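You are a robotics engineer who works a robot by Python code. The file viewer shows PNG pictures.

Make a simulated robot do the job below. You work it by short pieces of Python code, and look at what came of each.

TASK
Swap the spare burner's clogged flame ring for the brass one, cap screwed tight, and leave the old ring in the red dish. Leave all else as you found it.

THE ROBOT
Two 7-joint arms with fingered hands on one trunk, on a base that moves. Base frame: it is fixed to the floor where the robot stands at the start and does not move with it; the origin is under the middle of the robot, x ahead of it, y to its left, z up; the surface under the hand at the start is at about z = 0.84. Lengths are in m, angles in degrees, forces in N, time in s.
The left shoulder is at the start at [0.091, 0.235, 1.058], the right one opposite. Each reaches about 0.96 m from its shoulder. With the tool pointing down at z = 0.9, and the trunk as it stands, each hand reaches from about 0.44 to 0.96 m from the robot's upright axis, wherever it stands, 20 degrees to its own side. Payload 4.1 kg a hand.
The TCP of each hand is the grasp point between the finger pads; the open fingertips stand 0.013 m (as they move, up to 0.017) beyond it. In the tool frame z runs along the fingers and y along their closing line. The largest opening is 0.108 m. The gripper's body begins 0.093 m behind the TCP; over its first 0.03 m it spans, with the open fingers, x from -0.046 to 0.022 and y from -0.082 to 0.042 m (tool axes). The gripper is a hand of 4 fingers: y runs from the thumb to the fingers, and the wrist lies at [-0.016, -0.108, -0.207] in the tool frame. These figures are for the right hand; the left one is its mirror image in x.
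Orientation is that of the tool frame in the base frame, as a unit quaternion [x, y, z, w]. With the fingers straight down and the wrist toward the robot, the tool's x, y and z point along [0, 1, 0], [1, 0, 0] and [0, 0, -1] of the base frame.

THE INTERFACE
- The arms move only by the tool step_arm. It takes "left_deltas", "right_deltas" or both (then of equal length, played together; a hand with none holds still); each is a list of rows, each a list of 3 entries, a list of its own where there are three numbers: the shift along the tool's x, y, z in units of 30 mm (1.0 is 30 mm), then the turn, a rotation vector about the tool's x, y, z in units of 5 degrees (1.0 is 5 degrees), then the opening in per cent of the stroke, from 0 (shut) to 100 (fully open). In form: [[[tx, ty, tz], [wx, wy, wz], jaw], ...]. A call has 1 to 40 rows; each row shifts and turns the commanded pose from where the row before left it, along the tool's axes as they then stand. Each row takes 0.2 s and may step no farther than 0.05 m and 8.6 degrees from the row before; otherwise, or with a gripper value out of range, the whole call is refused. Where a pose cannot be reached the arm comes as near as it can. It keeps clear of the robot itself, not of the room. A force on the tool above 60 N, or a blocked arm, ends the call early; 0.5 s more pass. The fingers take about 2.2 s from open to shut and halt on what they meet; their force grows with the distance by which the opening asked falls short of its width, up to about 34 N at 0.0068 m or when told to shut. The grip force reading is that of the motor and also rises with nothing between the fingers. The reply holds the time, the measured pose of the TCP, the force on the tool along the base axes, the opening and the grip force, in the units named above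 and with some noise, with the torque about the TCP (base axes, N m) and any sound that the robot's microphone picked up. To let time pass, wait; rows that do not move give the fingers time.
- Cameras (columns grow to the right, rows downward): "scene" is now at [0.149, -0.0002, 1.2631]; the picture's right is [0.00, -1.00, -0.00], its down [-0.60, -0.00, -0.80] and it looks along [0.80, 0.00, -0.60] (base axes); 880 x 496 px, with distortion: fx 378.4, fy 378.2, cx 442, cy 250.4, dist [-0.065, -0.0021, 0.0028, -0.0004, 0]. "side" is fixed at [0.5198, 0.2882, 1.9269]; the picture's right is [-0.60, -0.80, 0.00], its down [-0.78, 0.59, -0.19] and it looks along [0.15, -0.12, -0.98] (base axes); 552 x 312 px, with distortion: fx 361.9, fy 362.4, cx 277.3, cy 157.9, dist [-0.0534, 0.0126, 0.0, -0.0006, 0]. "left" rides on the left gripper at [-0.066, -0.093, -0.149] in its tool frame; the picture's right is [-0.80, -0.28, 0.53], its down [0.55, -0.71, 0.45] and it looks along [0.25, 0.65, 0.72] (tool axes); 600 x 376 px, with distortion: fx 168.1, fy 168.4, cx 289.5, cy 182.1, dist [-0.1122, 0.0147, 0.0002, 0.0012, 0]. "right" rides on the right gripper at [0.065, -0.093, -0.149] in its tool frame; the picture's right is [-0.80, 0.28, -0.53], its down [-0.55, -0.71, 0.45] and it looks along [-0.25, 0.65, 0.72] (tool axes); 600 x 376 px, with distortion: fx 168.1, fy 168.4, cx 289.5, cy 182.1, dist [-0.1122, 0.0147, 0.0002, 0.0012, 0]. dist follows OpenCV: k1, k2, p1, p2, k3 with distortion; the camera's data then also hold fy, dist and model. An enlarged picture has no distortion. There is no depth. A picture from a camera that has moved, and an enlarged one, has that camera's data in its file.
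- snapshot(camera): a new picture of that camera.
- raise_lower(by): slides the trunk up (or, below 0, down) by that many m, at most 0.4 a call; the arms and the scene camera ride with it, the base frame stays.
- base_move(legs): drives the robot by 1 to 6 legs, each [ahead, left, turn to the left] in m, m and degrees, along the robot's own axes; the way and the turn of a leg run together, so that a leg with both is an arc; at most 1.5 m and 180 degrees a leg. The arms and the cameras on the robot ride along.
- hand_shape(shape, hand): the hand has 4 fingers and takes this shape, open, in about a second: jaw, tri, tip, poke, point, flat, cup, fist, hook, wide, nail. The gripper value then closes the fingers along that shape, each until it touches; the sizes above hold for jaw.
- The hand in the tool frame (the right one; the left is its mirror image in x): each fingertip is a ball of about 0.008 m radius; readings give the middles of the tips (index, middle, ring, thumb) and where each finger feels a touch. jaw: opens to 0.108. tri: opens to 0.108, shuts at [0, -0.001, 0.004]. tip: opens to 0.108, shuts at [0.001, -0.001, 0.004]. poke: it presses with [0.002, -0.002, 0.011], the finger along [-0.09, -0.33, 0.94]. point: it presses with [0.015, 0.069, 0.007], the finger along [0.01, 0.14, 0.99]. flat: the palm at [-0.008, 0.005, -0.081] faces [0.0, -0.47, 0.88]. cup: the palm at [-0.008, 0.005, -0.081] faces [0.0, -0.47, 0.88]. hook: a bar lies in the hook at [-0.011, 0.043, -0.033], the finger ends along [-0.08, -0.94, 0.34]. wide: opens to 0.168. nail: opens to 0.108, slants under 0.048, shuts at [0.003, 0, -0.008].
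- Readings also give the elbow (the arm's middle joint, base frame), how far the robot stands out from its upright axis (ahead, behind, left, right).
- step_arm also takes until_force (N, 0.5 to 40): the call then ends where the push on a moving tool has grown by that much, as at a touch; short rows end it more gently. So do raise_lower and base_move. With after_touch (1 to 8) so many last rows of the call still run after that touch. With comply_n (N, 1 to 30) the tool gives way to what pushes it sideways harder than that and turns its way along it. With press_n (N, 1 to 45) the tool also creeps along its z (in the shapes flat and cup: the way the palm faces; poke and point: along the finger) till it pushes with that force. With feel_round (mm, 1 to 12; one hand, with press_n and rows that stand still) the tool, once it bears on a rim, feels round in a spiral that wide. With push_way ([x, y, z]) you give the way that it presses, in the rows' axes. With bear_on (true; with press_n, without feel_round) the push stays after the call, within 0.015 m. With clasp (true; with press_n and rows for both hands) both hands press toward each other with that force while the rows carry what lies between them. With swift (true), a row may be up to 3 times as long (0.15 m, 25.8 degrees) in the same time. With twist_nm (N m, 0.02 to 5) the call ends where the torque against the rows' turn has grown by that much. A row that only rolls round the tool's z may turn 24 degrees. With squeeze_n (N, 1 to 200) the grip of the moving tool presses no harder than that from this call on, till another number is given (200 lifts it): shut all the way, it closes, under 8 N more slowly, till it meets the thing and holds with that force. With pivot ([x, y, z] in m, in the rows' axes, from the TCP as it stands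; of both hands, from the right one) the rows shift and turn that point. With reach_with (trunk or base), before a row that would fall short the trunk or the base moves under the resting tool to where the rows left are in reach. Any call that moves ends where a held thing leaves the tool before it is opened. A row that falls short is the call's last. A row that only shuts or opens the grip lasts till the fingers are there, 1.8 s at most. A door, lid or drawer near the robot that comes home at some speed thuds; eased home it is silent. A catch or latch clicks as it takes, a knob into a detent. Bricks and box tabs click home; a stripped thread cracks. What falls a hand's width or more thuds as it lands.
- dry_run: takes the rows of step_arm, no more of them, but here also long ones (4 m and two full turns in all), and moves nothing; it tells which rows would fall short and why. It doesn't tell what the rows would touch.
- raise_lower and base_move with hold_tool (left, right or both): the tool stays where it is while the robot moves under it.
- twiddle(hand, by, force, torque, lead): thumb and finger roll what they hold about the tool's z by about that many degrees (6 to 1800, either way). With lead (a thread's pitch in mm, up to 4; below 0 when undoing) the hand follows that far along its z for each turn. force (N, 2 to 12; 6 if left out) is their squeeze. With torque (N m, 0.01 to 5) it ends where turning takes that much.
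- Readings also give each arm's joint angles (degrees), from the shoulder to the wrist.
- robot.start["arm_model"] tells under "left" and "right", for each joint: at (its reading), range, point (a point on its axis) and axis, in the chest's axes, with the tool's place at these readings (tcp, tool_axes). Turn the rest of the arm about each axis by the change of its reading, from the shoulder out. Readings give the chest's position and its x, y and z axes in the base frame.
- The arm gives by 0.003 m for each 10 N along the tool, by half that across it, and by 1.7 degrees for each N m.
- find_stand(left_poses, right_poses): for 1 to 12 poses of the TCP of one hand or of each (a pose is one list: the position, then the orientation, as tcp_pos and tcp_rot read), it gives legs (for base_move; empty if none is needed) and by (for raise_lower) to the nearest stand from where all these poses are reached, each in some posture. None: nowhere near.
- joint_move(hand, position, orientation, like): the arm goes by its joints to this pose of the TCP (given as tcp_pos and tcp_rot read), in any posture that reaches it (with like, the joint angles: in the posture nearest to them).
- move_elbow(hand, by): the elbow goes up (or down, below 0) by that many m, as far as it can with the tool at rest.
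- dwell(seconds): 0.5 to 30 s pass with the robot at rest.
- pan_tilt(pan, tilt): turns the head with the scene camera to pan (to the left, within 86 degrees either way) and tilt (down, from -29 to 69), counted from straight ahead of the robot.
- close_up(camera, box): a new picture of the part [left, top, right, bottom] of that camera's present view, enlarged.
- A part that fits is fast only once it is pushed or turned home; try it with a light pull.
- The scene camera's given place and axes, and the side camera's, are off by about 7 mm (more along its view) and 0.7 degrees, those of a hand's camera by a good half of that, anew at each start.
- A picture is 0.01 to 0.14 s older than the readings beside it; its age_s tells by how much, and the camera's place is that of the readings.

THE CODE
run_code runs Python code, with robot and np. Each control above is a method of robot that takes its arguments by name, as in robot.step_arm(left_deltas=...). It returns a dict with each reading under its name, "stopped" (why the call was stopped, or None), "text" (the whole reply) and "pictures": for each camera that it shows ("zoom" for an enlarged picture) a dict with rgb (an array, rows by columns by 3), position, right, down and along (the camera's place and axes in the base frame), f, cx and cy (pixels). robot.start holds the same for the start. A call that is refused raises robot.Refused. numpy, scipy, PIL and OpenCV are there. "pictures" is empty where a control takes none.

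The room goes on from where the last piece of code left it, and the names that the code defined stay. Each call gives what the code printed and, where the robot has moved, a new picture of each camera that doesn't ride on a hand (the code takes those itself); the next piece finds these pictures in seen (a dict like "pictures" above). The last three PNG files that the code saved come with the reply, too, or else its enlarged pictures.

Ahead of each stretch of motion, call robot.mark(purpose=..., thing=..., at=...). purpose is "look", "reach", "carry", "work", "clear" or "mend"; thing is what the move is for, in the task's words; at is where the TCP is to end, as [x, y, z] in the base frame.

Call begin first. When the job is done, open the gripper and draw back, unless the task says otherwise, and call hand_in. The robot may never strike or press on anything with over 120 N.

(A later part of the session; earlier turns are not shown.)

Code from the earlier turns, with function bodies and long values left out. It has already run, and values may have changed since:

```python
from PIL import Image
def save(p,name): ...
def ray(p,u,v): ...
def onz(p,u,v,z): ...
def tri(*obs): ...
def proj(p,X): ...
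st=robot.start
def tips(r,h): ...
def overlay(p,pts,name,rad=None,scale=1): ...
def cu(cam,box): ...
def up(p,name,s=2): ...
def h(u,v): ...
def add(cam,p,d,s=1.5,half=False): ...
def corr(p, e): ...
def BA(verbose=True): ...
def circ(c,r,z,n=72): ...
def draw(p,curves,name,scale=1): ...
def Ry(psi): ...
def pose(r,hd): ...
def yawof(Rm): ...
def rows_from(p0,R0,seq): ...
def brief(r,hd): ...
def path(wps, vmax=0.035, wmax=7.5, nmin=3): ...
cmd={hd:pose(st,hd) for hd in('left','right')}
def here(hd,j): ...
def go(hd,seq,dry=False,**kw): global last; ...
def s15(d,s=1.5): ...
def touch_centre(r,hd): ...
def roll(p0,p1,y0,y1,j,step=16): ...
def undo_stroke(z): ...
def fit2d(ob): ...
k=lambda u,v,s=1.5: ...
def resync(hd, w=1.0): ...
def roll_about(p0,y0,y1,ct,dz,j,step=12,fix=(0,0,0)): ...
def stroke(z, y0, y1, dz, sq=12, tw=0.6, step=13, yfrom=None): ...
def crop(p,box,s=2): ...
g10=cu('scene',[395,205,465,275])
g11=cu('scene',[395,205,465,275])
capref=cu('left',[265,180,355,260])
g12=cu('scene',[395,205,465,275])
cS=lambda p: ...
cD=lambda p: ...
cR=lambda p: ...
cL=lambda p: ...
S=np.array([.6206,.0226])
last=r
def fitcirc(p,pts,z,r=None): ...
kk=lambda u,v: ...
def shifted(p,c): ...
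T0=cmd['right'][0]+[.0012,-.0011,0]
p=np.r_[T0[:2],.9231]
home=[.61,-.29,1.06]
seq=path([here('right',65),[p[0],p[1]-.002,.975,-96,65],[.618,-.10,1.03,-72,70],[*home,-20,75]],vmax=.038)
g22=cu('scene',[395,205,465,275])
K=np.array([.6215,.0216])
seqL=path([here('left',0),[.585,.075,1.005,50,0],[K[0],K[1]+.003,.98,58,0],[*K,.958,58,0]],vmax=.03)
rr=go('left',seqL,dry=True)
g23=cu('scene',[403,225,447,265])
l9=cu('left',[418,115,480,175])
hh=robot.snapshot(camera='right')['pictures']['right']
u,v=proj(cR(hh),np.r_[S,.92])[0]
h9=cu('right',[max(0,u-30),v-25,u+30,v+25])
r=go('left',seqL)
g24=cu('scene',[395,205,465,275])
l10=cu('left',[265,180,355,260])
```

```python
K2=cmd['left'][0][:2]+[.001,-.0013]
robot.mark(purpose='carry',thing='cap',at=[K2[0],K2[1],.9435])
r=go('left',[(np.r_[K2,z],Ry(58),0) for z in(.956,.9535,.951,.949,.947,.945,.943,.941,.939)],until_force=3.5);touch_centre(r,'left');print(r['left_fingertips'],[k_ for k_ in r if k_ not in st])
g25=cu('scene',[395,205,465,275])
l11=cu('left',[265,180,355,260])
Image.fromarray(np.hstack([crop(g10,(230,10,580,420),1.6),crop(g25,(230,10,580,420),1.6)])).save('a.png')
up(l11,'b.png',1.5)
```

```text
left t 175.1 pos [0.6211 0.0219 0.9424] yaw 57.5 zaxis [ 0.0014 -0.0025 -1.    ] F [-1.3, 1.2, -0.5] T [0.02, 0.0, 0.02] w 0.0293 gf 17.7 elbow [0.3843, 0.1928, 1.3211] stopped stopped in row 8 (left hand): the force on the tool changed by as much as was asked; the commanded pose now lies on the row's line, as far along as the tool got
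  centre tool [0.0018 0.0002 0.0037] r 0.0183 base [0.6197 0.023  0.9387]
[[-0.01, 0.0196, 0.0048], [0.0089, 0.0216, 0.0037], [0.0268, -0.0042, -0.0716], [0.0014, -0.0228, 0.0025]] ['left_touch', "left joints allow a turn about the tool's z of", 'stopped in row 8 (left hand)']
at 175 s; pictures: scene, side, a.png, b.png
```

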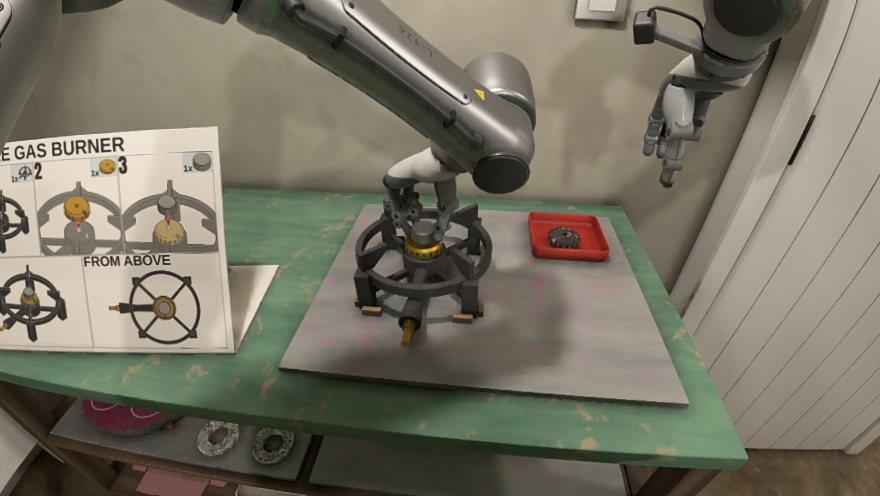

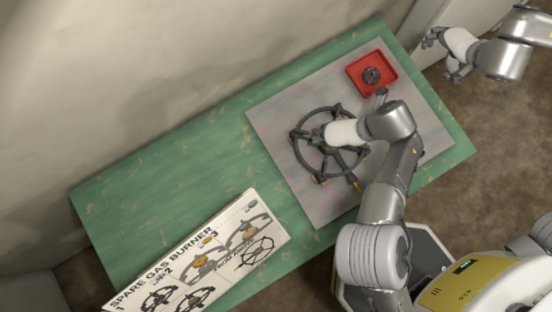

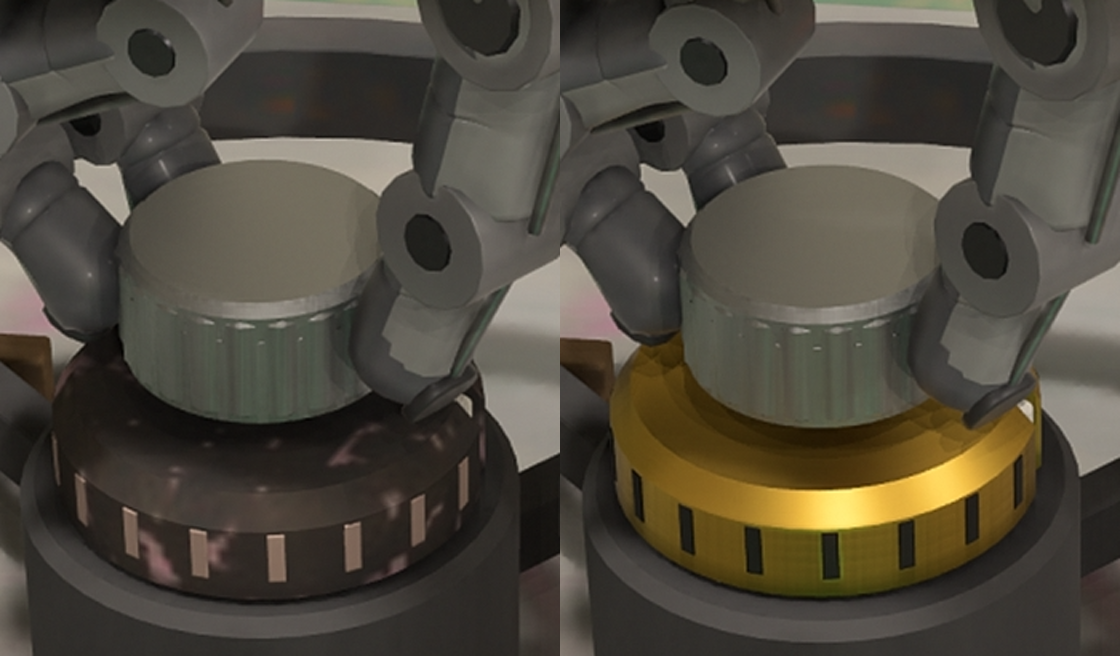

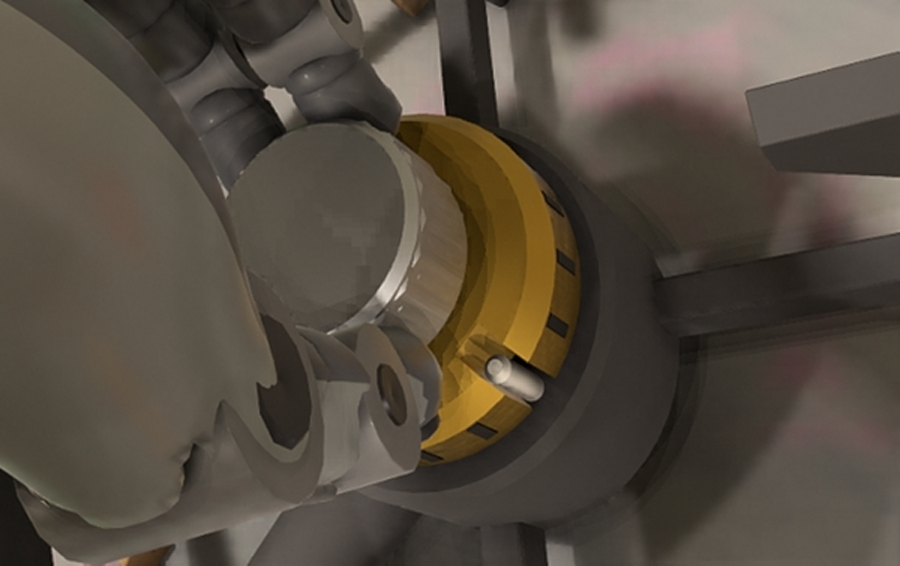

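```python
cmd['left']=(np.r_[K2,.9424],Ry(58))
p0=cmd['left'][0].copy()
pre=[(p0+[-.0002,.0002,-.002],Ry(58),0)]
seq=pre+roll_about(pre[0][0],58,-125,(.001,.0001),-.0007,0,step=13)
robot.mark(purpose='work',thing='cap',at=list(seq[-1][0]))
rr=go('left',seq,dry=True);assert 'every row is in reach' in rr['text']
r=go('left',seq+[seq[-1]]*3,twist_nm=.25);touch_centre(r,'left');print(r.get('left_mean force'),r['left_fingertips'],r['left_joint angles'],[k_ for k_ in r if k_ not in st])
g26=cu('scene',[395,205,465,275])
Image.fromarray(np.hstack([crop(g25,(230,10,580,420),1.6),crop(g26,(230,10,580,420),1.6)])).save('a.png')
```

```text
18 rows; every row is in reach
left fingertips at the last pose, as now bent (base frame): [[0.601, 0.012, 0.937], [0.615, -0.001, 0.937], [0.645, 0.01, 1.012], [0.635, 0.04, 0.938]]
left t 179.8 pos [0.6208 0.0218 0.9422] yaw -125.0 zaxis [ 0.0007 -0.0044 -1.    ] F [-2.3, 2.9, 2.2] T [-0.01, 0.01, 0.06] w 0.0302 gf 18.2 elbow [0.4512, 0.3419, 1.1555] stopped None
  centre tool [-0.0007 -0.0002  0.0032] r 0.0177 base [0.6204 0.0223 0.939 ]
[-2.26, 3.74, 2.26] [[-0.01, 0.0196, 0.0048], [0.0089, 0.0216, 0.0037], [0.0268, -0.0042, -0.0716], [0.0014, -0.0248, 0.0016]] [96.9, 42.0, -74.7, 80.7, 136.6, -79.0, -67.9] ['left_mean force', 'left_touch', 'right_mean force', "left joints allow a turn about the tool's z of"]
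at 180 s; pictures: scene, side, a.png
```

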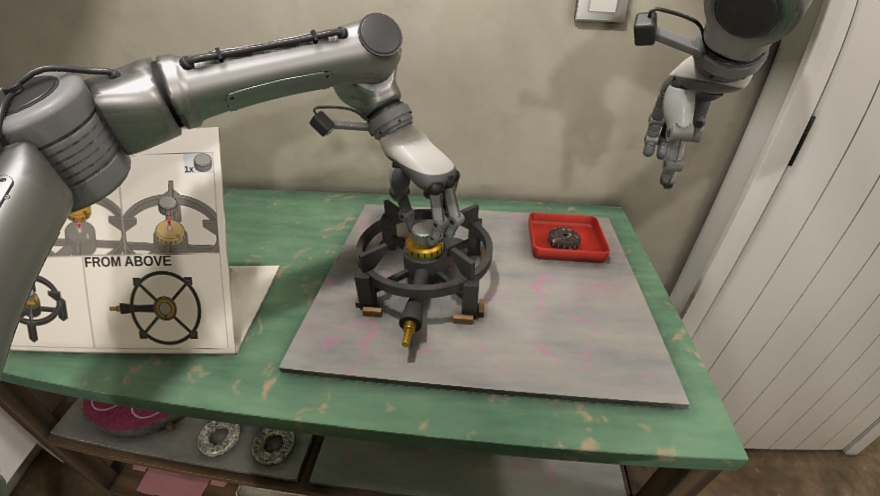

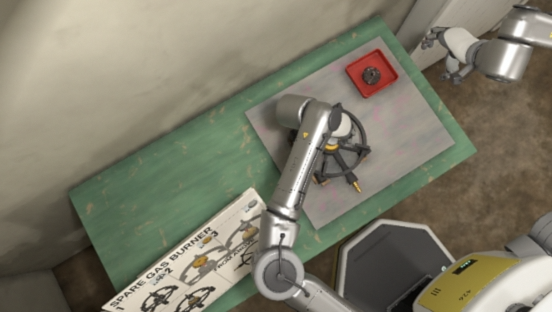

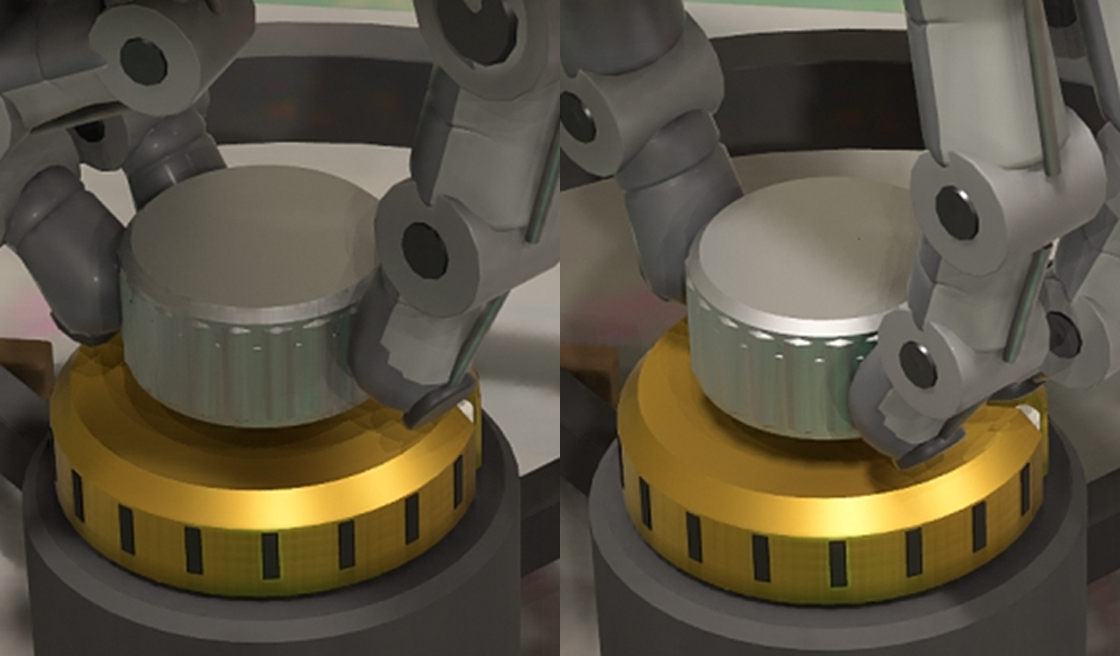

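```python
A=np.array([.6204,.0228]);turned=183
def tstroke(z=.9418,y0=65,y1=-125,dz=-.001,sq=14,tw=.14,step=14):
    global turned
    yf=yawof(cmd['left'][1]);Ca=np.array([A[0],A[1],z]);p=cmd['left'][0]
    robot.mark(purpose='work',thing='cap',at=list(Ca+[0,0,dz]))
    r=go('left',[(p,Ry(yf),47)]+roll(p,Ca,yf,y0,47,step=18)+[(Ca,Ry(y0),47)])
    assert not r['stopped'] and 'out of reach' not in r['text']
    resync('left',.5)
    r=go('left',[(Ca,Ry(y0),0)]*5,squeeze_n=sq);ct=touch_centre(r,'left');print('  grip mean',r.get('left_mean force'),r['left_fingertips'])
    assert ct is not None and not r['stopped']
    F=np.array(r['left_mean force']);T=np.array(r['left_fingertips'])[[0,1,3]]
    assert np.hypot(*F[:2])<4
    ct=np.array([np.clip(.3*ct[0]+.25*(T[0,0]+T[1,0]),-.0015,.0015),np.clip(.5*ct[1]+.25*((T[0,1]+T[1,1])/2+T[2,1]+.002),-.002,.002)])
    seq=roll_about(Ca,y0,y1,ct,dz,0,step=step,fix=np.r_[F[:2]*.0002,0])
    r=go('left',seq+[seq[-1]]*2,twist_nm=tw);print('  mean',r.get('left_mean force'),'pivot',ct,r['left_fingertips']);touch_centre(r,'left')
    turned+=y0-yawof(pose(r,'left')[1]);print('turned',turned,r['left_joint angles'])
    return r
for i in range(2):
    r=tstroke()
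    if r['stopped'] or np.hypot(*r['left_mean force'][:2])>6 or abs(r['left_ft_torque'][2])>.13: break
g27=cu('scene',[395,205,465,275])
Image.fromarray(np.hstack([crop(g26,(230,10,580,420),1.6),crop(g27,(230,10,580,420),1.6)])).save('a.png')
```

```text
left t 184.8 pos [0.6185 0.0227 0.943 ] yaw 65.0 zaxis [ 0.0035 -0.0028 -1.    ] F [-0.2, -1.1, 0.4] T [0.0, 0.0, -0.02] w 0.052 gf 0.0 elbow [0.3926, 0.1967, 1.3047] stopped None
left t 186.2 pos [0.6198 0.0222 0.9424] yaw 64.9 zaxis [ 0.0015 -0.0024 -1.    ] F [-2.0, -0.3, 0.7] T [0.04, -0.02, -0.04] w 0.0303 gf 13.9 elbow [0.3921, 0.1964, 1.3076] stopped None
  centre tool [-0.0003 -0.0012  0.004 ] r 0.0178 base [0.6195 0.021  0.9384]
  grip mean [0.05, 0.2, 0.23] [[-0.0089, 0.0215, 0.0038], [0.0097, 0.0204, 0.0041], [0.0264, -0.0072, -0.0624], [0.0022, -0.0252, 0.0029]]
left t 190.3 pos [0.6208 0.0209 0.9428] yaw -125.0 zaxis [-0.0012 -0.0038 -1.    ] F [2.4, -1.3, 2.1] T [-0.03, -0.03, 0.04] w 0.0271 gf 14.2 elbow [0.4484, 0.3429, 1.1519] stopped None
  mean [1.49, 1.01, 1.58] pivot [ 0.0001 -0.0012] [[-0.0101, 0.0199, 0.004], [0.0097, 0.0204, 0.0041], [0.0265, -0.0036, -0.0714], [0.0022, -0.0252, 0.0029]]
  centre tool [-0.0011 -0.0013  0.0033] r 0.0178 base [0.6207 0.0226 0.9395]
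turned 373.02252255675324 [96.3, 42.0, -73.9, 81.0, 135.9, -79.2, -67.4]
left t 194.7 pos [0.619  0.0246 0.9435] yaw 64.9 zaxis [-0.0004 -0.002  -1.    ] F [0.0, 0.5, 0.4] T [0.02, 0.0, -0.03] w 0.0502 gf 0.1 elbow [0.3975, 0.1984, 1.3039] stopped None
left t 196.1 pos [0.62   0.0224 0.9404] yaw 64.8 zaxis [ 0.  0. -1.] F [-0.8, 0.2, 0.6] T [-0.01, 0.0, -0.05] w 0.0308 gf 10.4 elbow [0.3979, 0.1976, 1.3011] stopped None
  centre tool [-0.0001 -0.0004  0.0038] r 0.0182 base [0.6199 0.022  0.9366]
  grip mean [-0.09, 0.41, 0.14] [[-0.0091, 0.0225, 0.0037], [0.009, 0.0218, 0.0042], [0.0263, -0.0084, -0.0618], [0.0022, -0.0239, 0.0029]]
left t 200.2 pos [0.6204 0.0227 0.9414] yaw -125.0 zaxis [-0.0019  0.0006 -1.    ] F [2.8, -0.8, 3.3] T [-0.02, 0.0, 0.05] w 0.0294 gf 14.1 elbow [0.451, 0.3419, 1.1528] stopped None
  mean [2.0, -0.74, 1.83] pivot [-0.     -0.0001] [[-0.0095, 0.0224, 0.0038], [0.0089, 0.0211, 0.0047], [0.0266, -0.0041, -0.0707], [0.0011, -0.0235, 0.0028]]
  centre tool [-0.0005  0.0004  0.0038] r 0.0181 base [0.6198 0.0227 0.9376]
turned 563.0448808216588 [96.4, 41.8, -74.0, 80.5, 136.0, -79.5, -67.8]
at 200 s; pictures: scene, side, a.png
```

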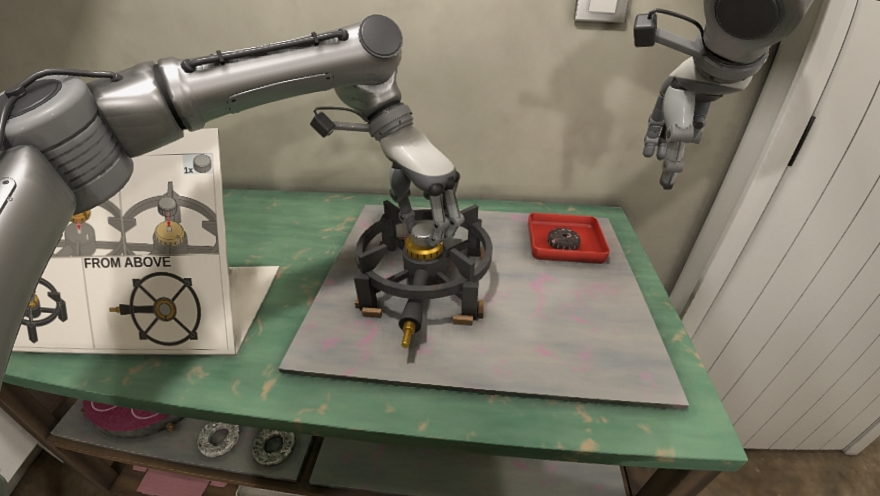

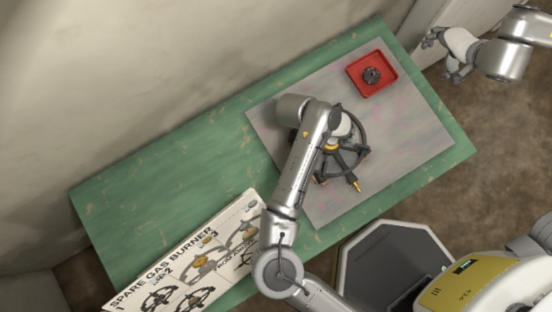

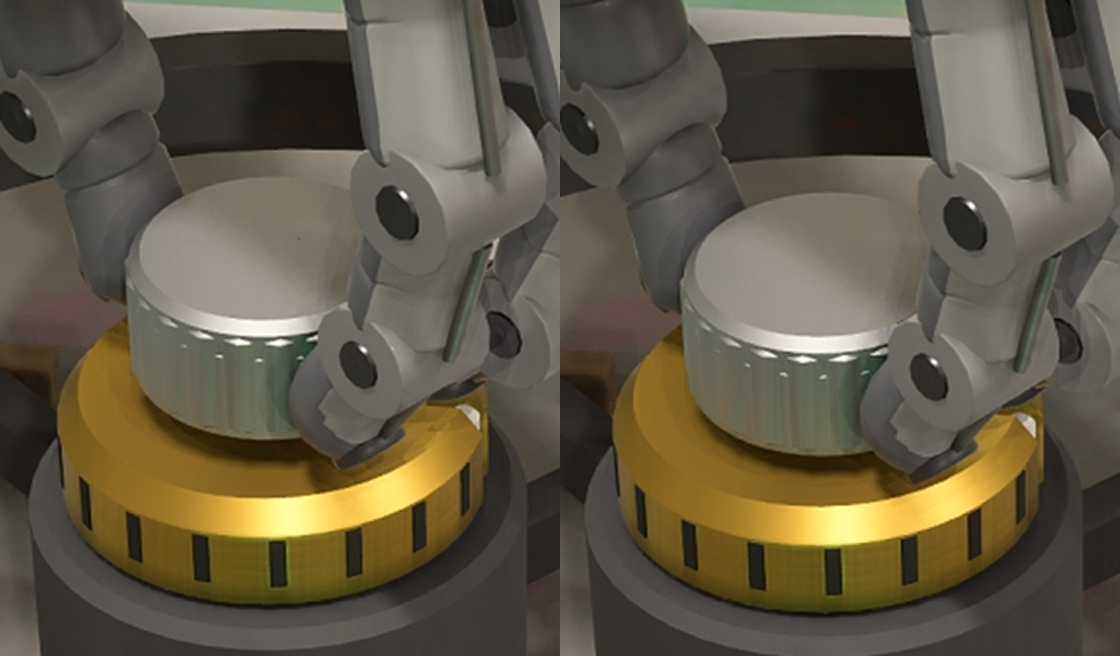

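```python
for i in range(4):
    r=tstroke(z=.9412,dz=-.0007)
    if r['stopped'] or np.hypot(*r['left_mean force'][:2])>6 or abs(r['left_ft_torque'][2])>.13: break
g28=cu('scene',[395,205,465,275])
Image.fromarray(np.hstack([crop(g27,(230,10,580,420),1.6),crop(g28,(230,10,580,420),1.6)])).save('a.png')
```

```text
left t 204.7 pos [0.62   0.0232 0.9412] yaw 65.0 zaxis [ 0.0039 -0.0009 -1.    ] F [-0.5, -0.4, -0.9] T [-0.02, -0.01, -0.05] w 0.051 gf 0.1 elbow [0.3942, 0.193, 1.3054] stopped None
left t 207.2 pos [0.6217 0.0216 0.9391] yaw 65.0 zaxis [ 0.0039 -0.0009 -1.    ] F [-0.1, -0.6, 0.2] T [0.04, -0.02, 0.05] w 0.0286 gf 13.7 elbow [0.3944, 0.1982, 1.3066] stopped None
  centre tool [ 0.0017 -0.0005  0.0037] r 0.0188 base [0.62   0.0218 0.9354]
  grip mean [-0.47, -0.57, -0.12] [[-0.0096, 0.0204, 0.004], [0.0093, 0.0223, 0.0052], [0.0271, -0.0037, -0.0705], [0.0018, -0.0232, 0.0037]]
left t 211.3 pos [0.6219 0.0216 0.9404] yaw -125.0 zaxis [-0.0012 -0.0038 -1.    ] F [-0.7, 0.2, 0.1] T [0.0, 0.03, 0.04] w 0.0287 gf 13.6 elbow [0.4488, 0.3446, 1.1522] stopped None
  mean [-1.05, -0.44, -0.27] pivot [ 0.0004 -0.0002] [[-0.0095, 0.0216, 0.0041], [0.0093, 0.0223, 0.0052], [0.0271, -0.0037, -0.0705], [0.0012, -0.0235, 0.0023]]
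  centre tool [0.0012 0.0005 0.0036] r 0.0183 base [0.6226 0.0205 0.9368]
turned 753.0674033784121 [96.0, 42.0, -74.1, 81.0, 135.8, -79.0, -67.9]
left t 215.8 pos [0.6214 0.0222 0.9417] yaw 64.8 zaxis [ 0.0015 -0.0024 -1.    ] F [-0.2, -0.1, 0.4] T [-0.03, 0.02, 0.04] w 0.0505 gf 0.0 elbow [0.3891, 0.1889, 1.3137] stopped None
left t 217.9 pos [0.6214 0.0227 0.9414] yaw 64.7 zaxis [ 0.0015 -0.0024 -1.    ] F [0.6, 0.8, 1.1] T [0.0, -0.02, -0.05] w 0.026 gf 13.6 elbow [0.3891, 0.1889, 1.3137] stopped None
  centre tool [ 0.0004 -0.0006  0.0041] r 0.0181 base [0.6208 0.0223 0.9373]
  grip mean [1.02, 1.14, 0.98] [[-0.0096, 0.0192, 0.0048], [0.0102, 0.0201, 0.0033], [0.0265, -0.006, -0.0689], [0.0014, -0.0243, 0.0019]]
left t 222.0 pos [0.6197 0.0212 0.9404] yaw -125.2 zaxis [ 0.0006  0.0019 -1.    ] F [-0.6, -0.2, -0.8] T [0.01, 0.01, 0.01] w 0.0268 gf 14.3 elbow [0.4488, 0.3414, 1.1536] stopped None
  mean [-0.99, -0.57, -0.15] pivot [ 0.0003 -0.001 ] [[-0.0096, 0.0192, 0.0048], [0.0092, 0.0198, 0.0038], [0.0266, -0.0044, -0.0704], [0.0014, -0.0243, 0.0019]]
  centre tool [ 0.001  -0.0007  0.0045] r 0.0179 base [0.6209 0.0212 0.9359]
turned 943.2336306481824 [96.6, 41.9, -74.3, 80.9, 136.1, -79.2, -67.7]
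left t 226.3 pos [0.6216 0.0224 0.9424] yaw 64.9 zaxis [ 0.0063  0.0007 -1.    ] F [0.7, 0.7, -0.9] T [-0.03, 0.04, 0.0] w 0.0515 gf 0.0 elbow [0.3925, 0.1924, 1.3065] stopped None
left t 228.6 pos [0.6199 0.023  0.9414] yaw 64.8 zaxis [ 0.0048  0.003  -1.    ] F [-0.5, 2.2, 0.8] T [0.04, -0.02, 0.03] w 0.0282 gf 10.0 elbow [0.3925, 0.1924, 1.3065] stopped None
  centre tool [-0.0007 -0.0008  0.0042] r 0.0180 base [0.6202 0.022  0.9372]
  grip mean [-0.27, 1.15, 0.74] [[-0.01, 0.0209, 0.005], [0.009, 0.0199, 0.004], [0.027, -0.0061, -0.0694], [0.0025, -0.0247, 0.0027]]
left t 232.7 pos [0.6214 0.0211 0.9403] yaw -125.2 zaxis [-0.0038  0.0012 -1.    ] F [0.2, -1.7, -0.3] T [-0.05, 0.01, 0.02] w 0.0274 gf 14.1 elbow [0.4503, 0.3418, 1.1546] stopped None
  mean [-0.03, -1.11, -0.15] pivot [-0.0005 -0.001 ] [[-0.01, 0.0209, 0.005], [0.0088, 0.0201, 0.0044], [0.0265, -0.0055, -0.0705], [0.0014, -0.0244, 0.0042]]
  centre tool [-0.0017 -0.0008  0.0037] r 0.0181 base [0.6205 0.0227 0.9366]
turned 1133.3996928239026 [96.8, 41.7, -74.5, 80.3, 136.5, -79.5, -67.9]
left t 237.3 pos [0.6215 0.0234 0.9425] yaw 64.7 zaxis [ 0.0015 -0.0024 -1.    ] F [0.0, 0.3, 0.5] T [-0.01, -0.01, 0.01] w 0.0512 gf 0.0 elbow [0.3852, 0.1899, 1.313] stopped None
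left t 239.6 pos [0.6205 0.0238 0.9405] yaw 64.7 zaxis [ 0.0039 -0.0009 -1.    ] F [-1.2, 1.7, 0.0] T [0.04, -0.06, -0.03] w 0.0294 gf 11.2 elbow [0.3881, 0.1895, 1.3141] stopped None
  centre tool [ 0.0005 -0.0014  0.0039] r 0.0181 base [0.6195 0.0227 0.9366]
  grip mean [-0.3, 1.73, 0.42] [[-0.0102, 0.02, 0.0038], [0.0106, 0.0195, 0.004], [0.0272, -0.0067, -0.069], [0.0023, -0.0259, 0.0032]]
left t 243.7 pos [0.6204 0.0211 0.9404] yaw -125.5 zaxis [-0.005  -0.0026 -1.    ] F [4.4, -2.6, 0.4] T [-0.03, -0.03, 0.03] w 0.0289 gf 13.5 elbow [0.4485, 0.3438, 1.155] stopped None
  mean [4.43, -2.36, -0.07] pivot [ 0.0002 -0.0018] [[-0.0089, 0.0197, 0.0046], [0.0099, 0.0192, 0.0038], [0.027, -0.0034, -0.0709], [0.0023, -0.0259, 0.0032]]
  centre tool [-0.     -0.0018  0.003 ] r 0.0183 base [0.6214 0.0226 0.9374]
turned 1323.9279662976182 [96.7, 41.9, -74.5, 80.9, 136.6, -79.2, -68.2]
at 244 s; pictures: scene, side, a.png
```

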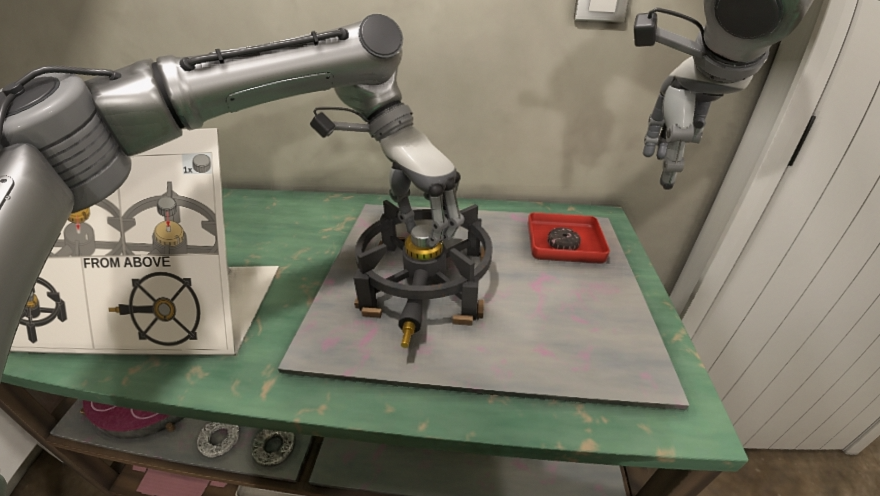

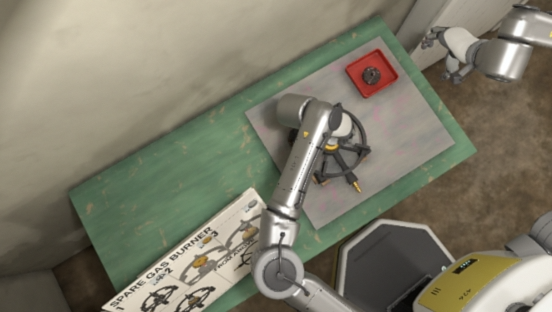

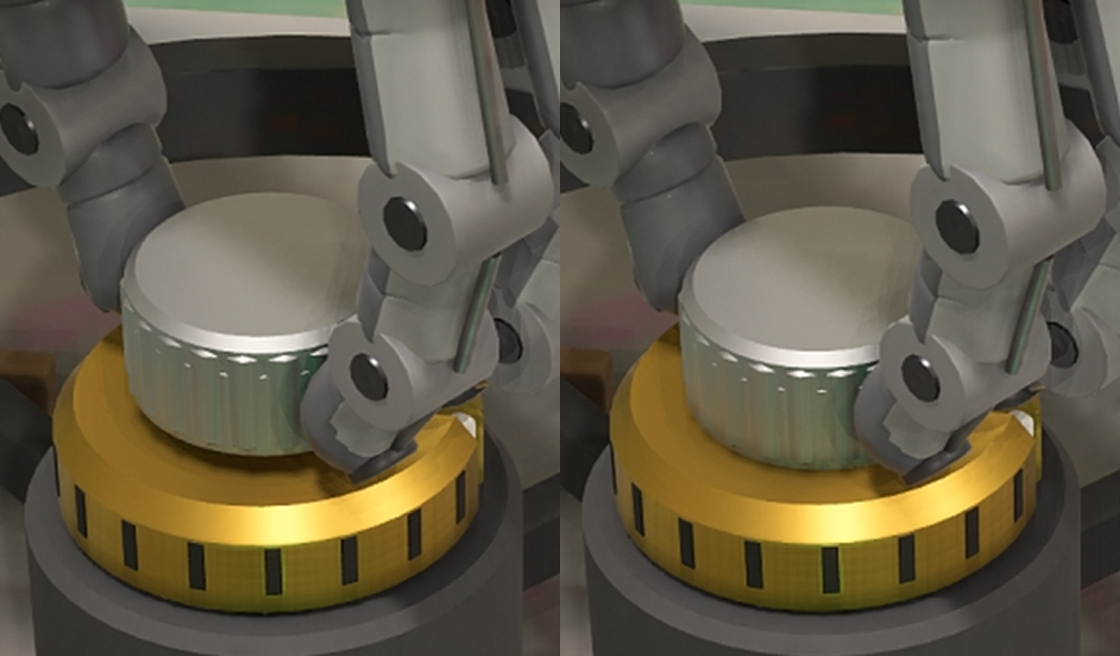

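```python
A=np.array([.6208,.0224])
r=tstroke(z=.9408,dz=-.0005)
if not r['stopped'] and np.hypot(*r['left_mean force'][:2])<6 and abs(r['left_ft_torque'][2])<.13:
    r=tstroke(z=.9405,dz=-.0003,sq=22,tw=.14,step=7)
print(r['text'].split('right_tcp_pos')[0],[k_ for k_ in r if k_ not in st])
g29=cu('scene',[395,205,465,275])
Image.fromarray(np.hstack([crop(g28,(230,10,580,420),1.6),crop(g29,(230,10,580,420),1.6)])).save('a.png')
```

```text
left t 248.8 pos [0.6204 0.0218 0.9403] yaw 64.7 zaxis [ 0.  0. -1.] F [-0.3, -0.4, -0.4] T [-0.02, 0.0, -0.02] w 0.0513 gf 0.0 elbow [0.3975, 0.193, 1.3038] stopped None
left t 251.1 pos [0.6216 0.0234 0.9425] yaw 64.7 zaxis [ 0.  0. -1.] F [-0.9, 2.3, 0.7] T [-0.01, 0.0, 0.02] w 0.0281 gf 13.7 elbow [0.3964, 0.197, 1.3039] stopped None
  centre tool [-0.0011 -0.0017  0.0035] r 0.0184 base [0.6218 0.0214 0.939 ]
  grip mean [-1.2, 1.72, 0.12] [[-0.0092, 0.0199, 0.0039], [0.0093, 0.0206, 0.0039], [0.0269, -0.0063, -0.0692], [0.0021, -0.0249, 0.0039]]
left t 254.9 pos [0.6205 0.0185 0.942 ] yaw -117.7 zaxis [ 0.0049 -0.0218 -0.9998] F [5.1, 1.5, 0.9] T [-0.03, 0.02, -0.07] w 0.0273 gf 13.9 elbow [0.4435, 0.3578, 1.1586] stopped stopped in row 17 (left hand): the torque grew by the amount asked; the commanded pose is now the measured one
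  mean None pivot [-0.0003 -0.0015] [[-0.0098, 0.0199, 0.0036], [0.01, 0.0175, 0.0042], [0.0265, -0.0036, -0.0715], [0.0029, -0.0259, 0.0026]]
  centre tool [-0.0017 -0.0028  0.0029] r 0.0180 base [0.6204 0.0217 0.939 ]
turned 1506.5906263285242 [97.0, 44.5, -75.7, 84.8, 135.8, -72.3, -61.7]
t: 254.9
left_tcp_pos: [0.6205, 0.0185, 0.942]
left_tcp_rot: [0.971, -0.239, 0.005, 0.01]
left_ft_force: [5.1, 1.5, 0.9]
left_ft_torque: [-0.03, 0.02, -0.07]
left_grip_width: 0.0273
left_grip_force: 13.9
left_shape: tri
left_fingertips: [[-0.0098, 0.0199, 0.0036], [0.01, 0.0175, 0.0042], [0.0265, -0.0036, -0.0715], [0.0029, -0.0259, 0.0026]]
left_touch: [[-0.0084, 0.0139, 0.0037], [0.0058, 0.0136, 0.0032], -, [-0.0001, -0.0208, 0.0018]]
left_joint angles: [97.0, 44.5, -75.7, 84.8, 135.8, -72.3, -61.7]
left_elbow: [0.4435, 0.3578, 1.1586]
 ['left_touch', "left joints allow a turn about the tool's z of", 'stopped in row 17 (left hand)']
at 255 s; pictures: scene, side, a.png
```

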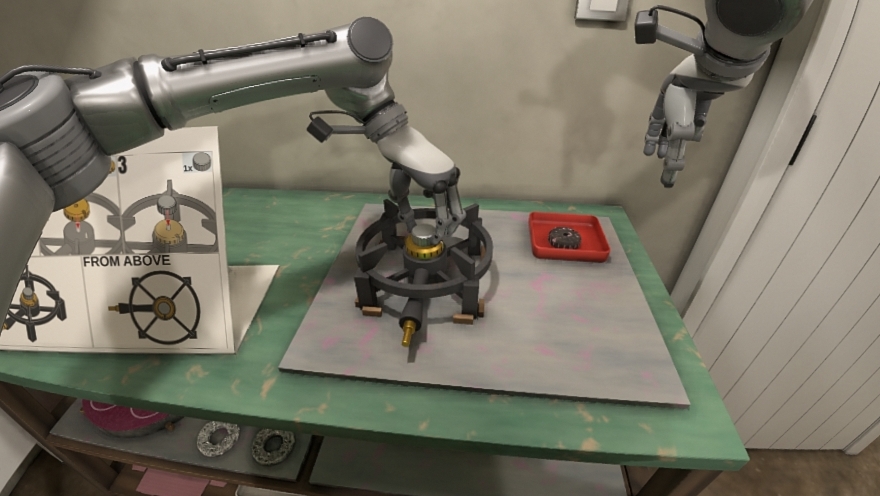

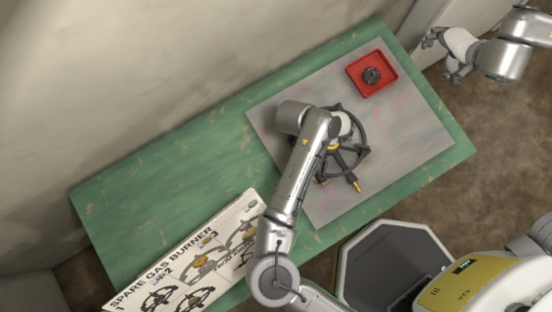

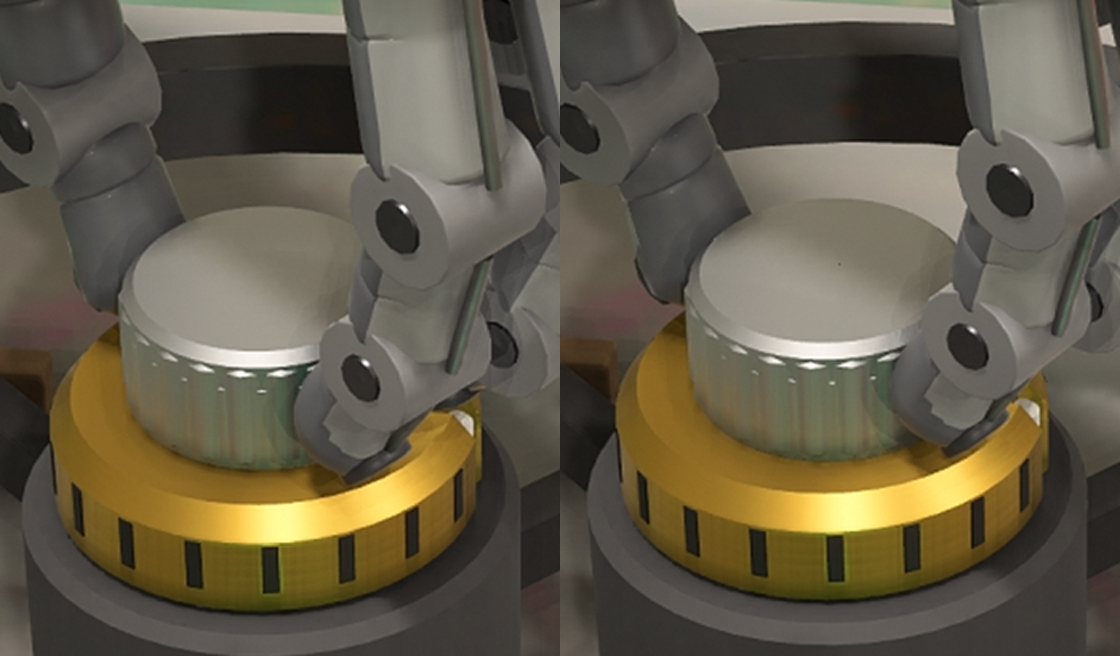

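```python
p,Rm=pose(last,'left');cmd['left']=(p,Rm);yf=yawof(Rm)
Ca=np.array([A[0],A[1],.9402]);y0=-65
robot.mark(purpose='work',thing='cap',at=list(Ca))
r=go('left',[(p,Rm,47)]+roll(p,Ca,yf,y0,47,step=8)+[(Ca,Ry(y0),47)])
assert not r['stopped']
resync('left',.5)
r=go('left',[(Ca,Ry(y0),0)]*5,squeeze_n=28);ct=touch_centre(r,'left');print('  grip mean',r.get('left_mean force'),r['left_fingertips'])
assert ct is not None and np.hypot(*r['left_mean force'][:2])<4
g30=cu('scene',[403,220,447,260])
ctp=np.clip(ct[:2]*.6,-.0015,.0015);cen=Ca+Ry(y0)@np.r_[ctp,0]
at=lambda y:(cen-Ry(y)@np.r_[ctp,0],Ry(y),0)
r=go('left',[at(y) for y in np.arange(y0-2,y0-31,-2.)],twist_nm=.3);print(r['left_fingertips'],[k_ for k_ in r if k_ not in st])
g31=cu('scene',[403,220,447,260])
Image.fromarray(np.hstack([crop(g30,(160,0,700,497),1.2),crop(g31,(160,0,700,497),1.2)])).save('a.png')
```

```text
left t 258.8 pos [0.6206 0.0235 0.9406] yaw -65.3 zaxis [-0.0013  0.0059 -1.    ] F [-0.7, -0.3, 0.7] T [0.0, -0.05, 0.0] w 0.0514 gf 0.1 elbow [0.3881, 0.3886, 1.2566] stopped None
left t 261.3 pos [0.6218 0.0216 0.9394] yaw -65.4 zaxis [-0.0009  0.0039 -1.    ] F [2.4, -0.9, -0.1] T [-0.06, 0.01, -0.03] w 0.0239 gf 28.1 elbow [0.3888, 0.3891, 1.2589] stopped None
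  centre tool [-0.0016  0.0002  0.0041] r 0.0183 base [0.6204 0.0208 0.9353]
  grip mean [2.25, -1.1, 0.18] [[-0.0101, 0.0206, 0.0057], [0.0103, 0.0196, 0.0041], [0.0271, -0.0066, -0.0697], [0.0013, -0.0225, 0.0032]]
left t 264.4 pos [0.6216 0.0215 0.9393] yaw -79.7 zaxis [-0.0004  0.004  -1.    ] F [0.0, -1.1, 0.3] T [-0.07, -0.02, 0.11] w 0.0242 gf 28.2 elbow [0.4011, 0.3985, 1.2207] stopped stopped in row 10 (left hand): the torque grew by the amount asked; the commanded pose is now the measured one
[[-0.011, 0.0206, 0.0038], [0.0112, 0.0204, 0.0041], [0.0282, -0.0038, -0.0712], [0.0013, -0.0225, 0.0032]] ['left_touch', "left joints allow a turn about the tool's z of", 'stopped in row 10 (left hand)']
at 264 s; pictures: scene, side, a.png
```

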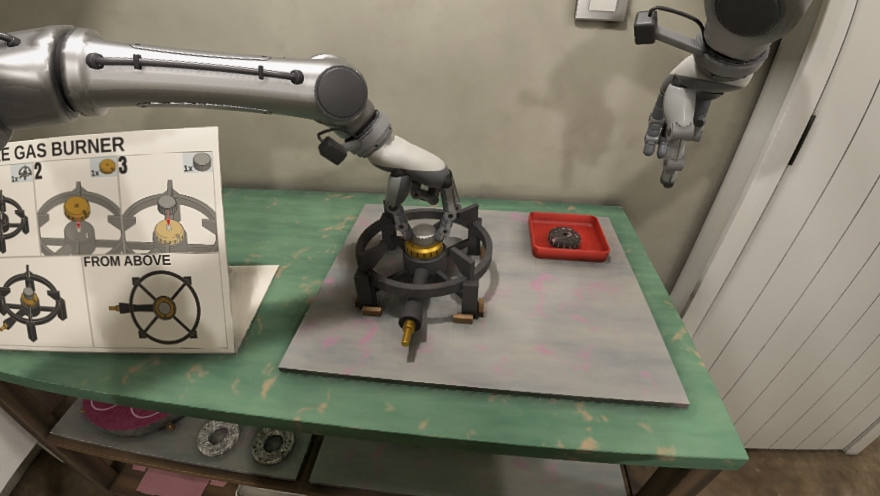

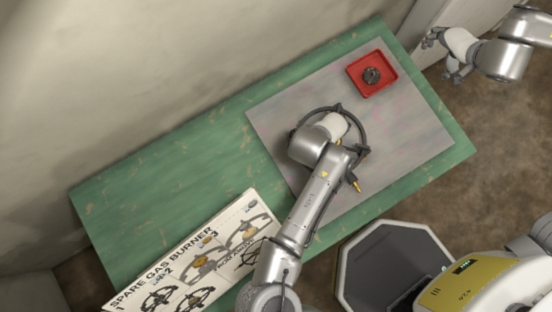

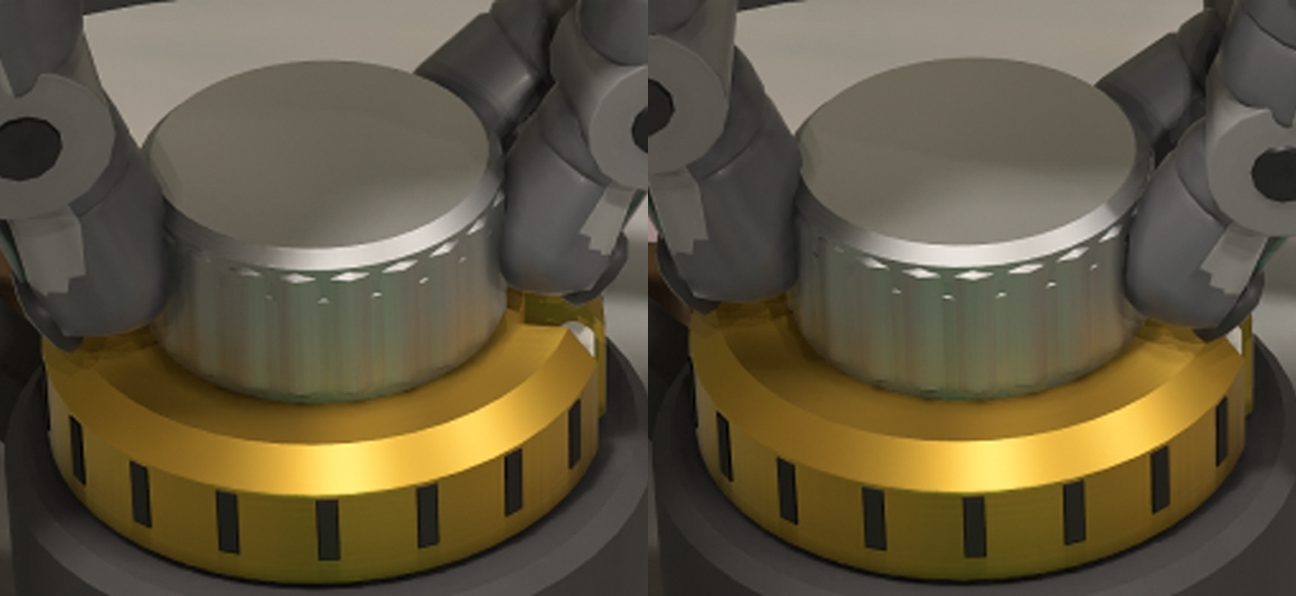

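```python
p,Rm=pose(last,'left');cmd['left']=(p,Rm);y1=yawof(Rm)
cen=p+Ry(y1)@np.r_[ctp,0]
robot.mark(purpose='work',thing='cap',at=list(p))
seq=[at(y) for y in np.arange(y1-1,y1-6.1,-1.)]
r=go('left',seq+[seq[-1]]*3,twist_nm=.42,squeeze_n=34);print(r.get('left_mean force'),r['left_fingertips'],[k_ for k_ in r if k_ not in st])
g32=cu('scene',[403,220,447,260])
Image.fromarray(np.hstack([crop(g31,(160,0,700,497),1.2),crop(g32,(160,0,700,497),1.2)])).save('a.png')
```

```text
left t 267.9 pos [0.6205 0.0227 0.9394] yaw -85.4 zaxis [ 0.0021 -0.0019 -1.    ] F [-0.6, -2.0, 0.1] T [-0.11, -0.03, 0.19] w 0.0236 gf 34.2 elbow [0.4123, 0.3961, 1.2034] stopped None
[-0.87, -1.55, 0.12] [[-0.0087, 0.0206, 0.0036], [0.0112, 0.0204, 0.0041], [0.0282, -0.0038, -0.0712], [0.0019, -0.0232, 0.0021]] ['left_mean force', 'left_touch', 'right_mean force', "left joints allow a turn about the tool's z of"]
at 268 s; pictures: scene, side, a.png
```

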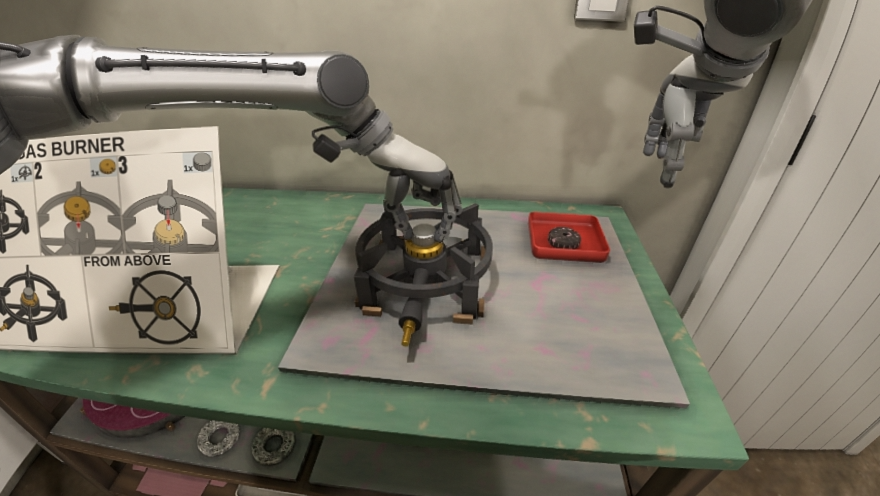

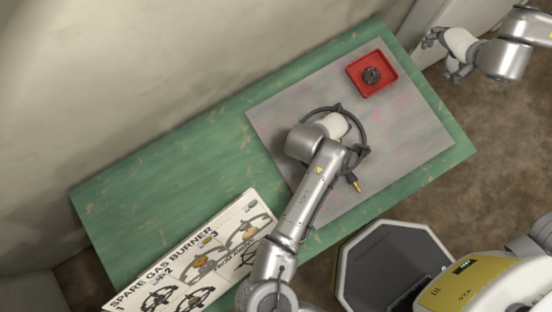

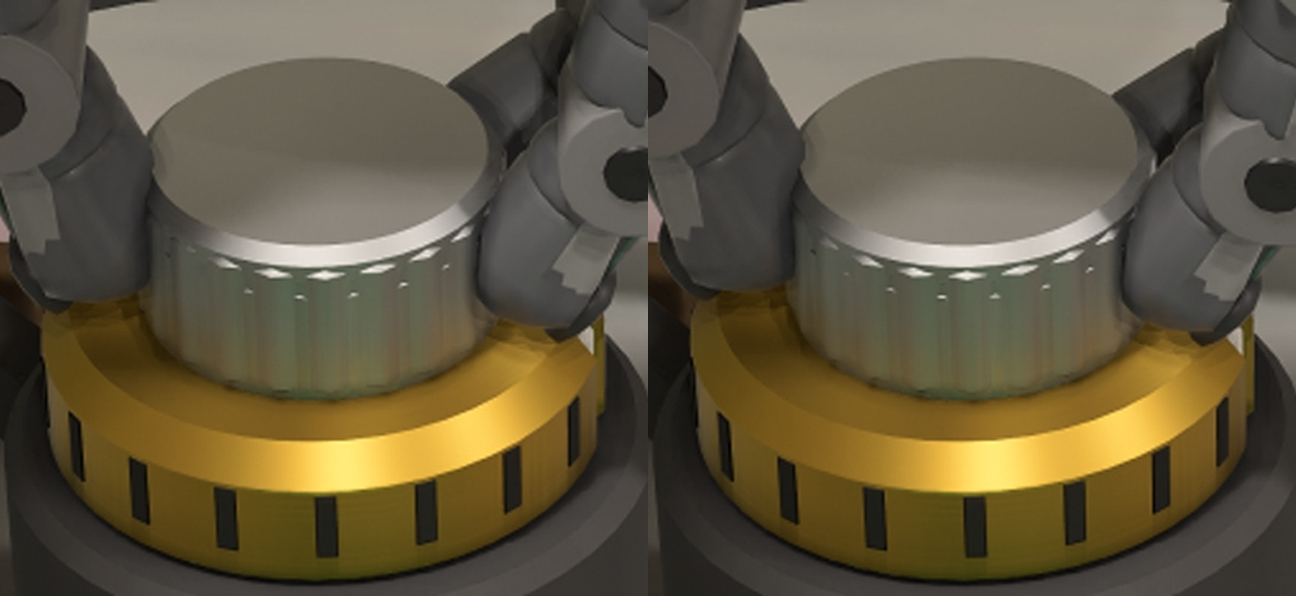

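```python
y1=yawof(cmd['left'][1])
seq=[at(y) for y in np.arange(y1-2,y1-24.1,-2.)]
r=go('left',seq,twist_nm=.38);print(r.get('left_mean force'),r['left_fingertips'],[k_ for k_ in r if k_ not in st])
g33=cu('scene',[403,220,447,260])
Image.fromarray(np.hstack([crop(g32,(160,0,700,497),1.2),crop(g33,(160,0,700,497),1.2)])).save('a.png')
```

```text
left t 272.9 pos [0.6212 0.0223 0.9394] yaw -109.6 zaxis [ 0.0039 -0.0007 -1.    ] F [3.0, -2.3, 0.2] T [-0.12, 0.06, 0.09] w 0.0236 gf 33.5 elbow [0.4371, 0.3708, 1.1654] stopped None
None [[-0.0068, 0.0226, 0.005], [0.0116, 0.0182, 0.0045], [0.0282, -0.0038, -0.0712], [0.0019, -0.0232, 0.0021]] ['left_touch', "left joints allow a turn about the tool's z of"]
at 273 s; pictures: scene, side, a.png
```

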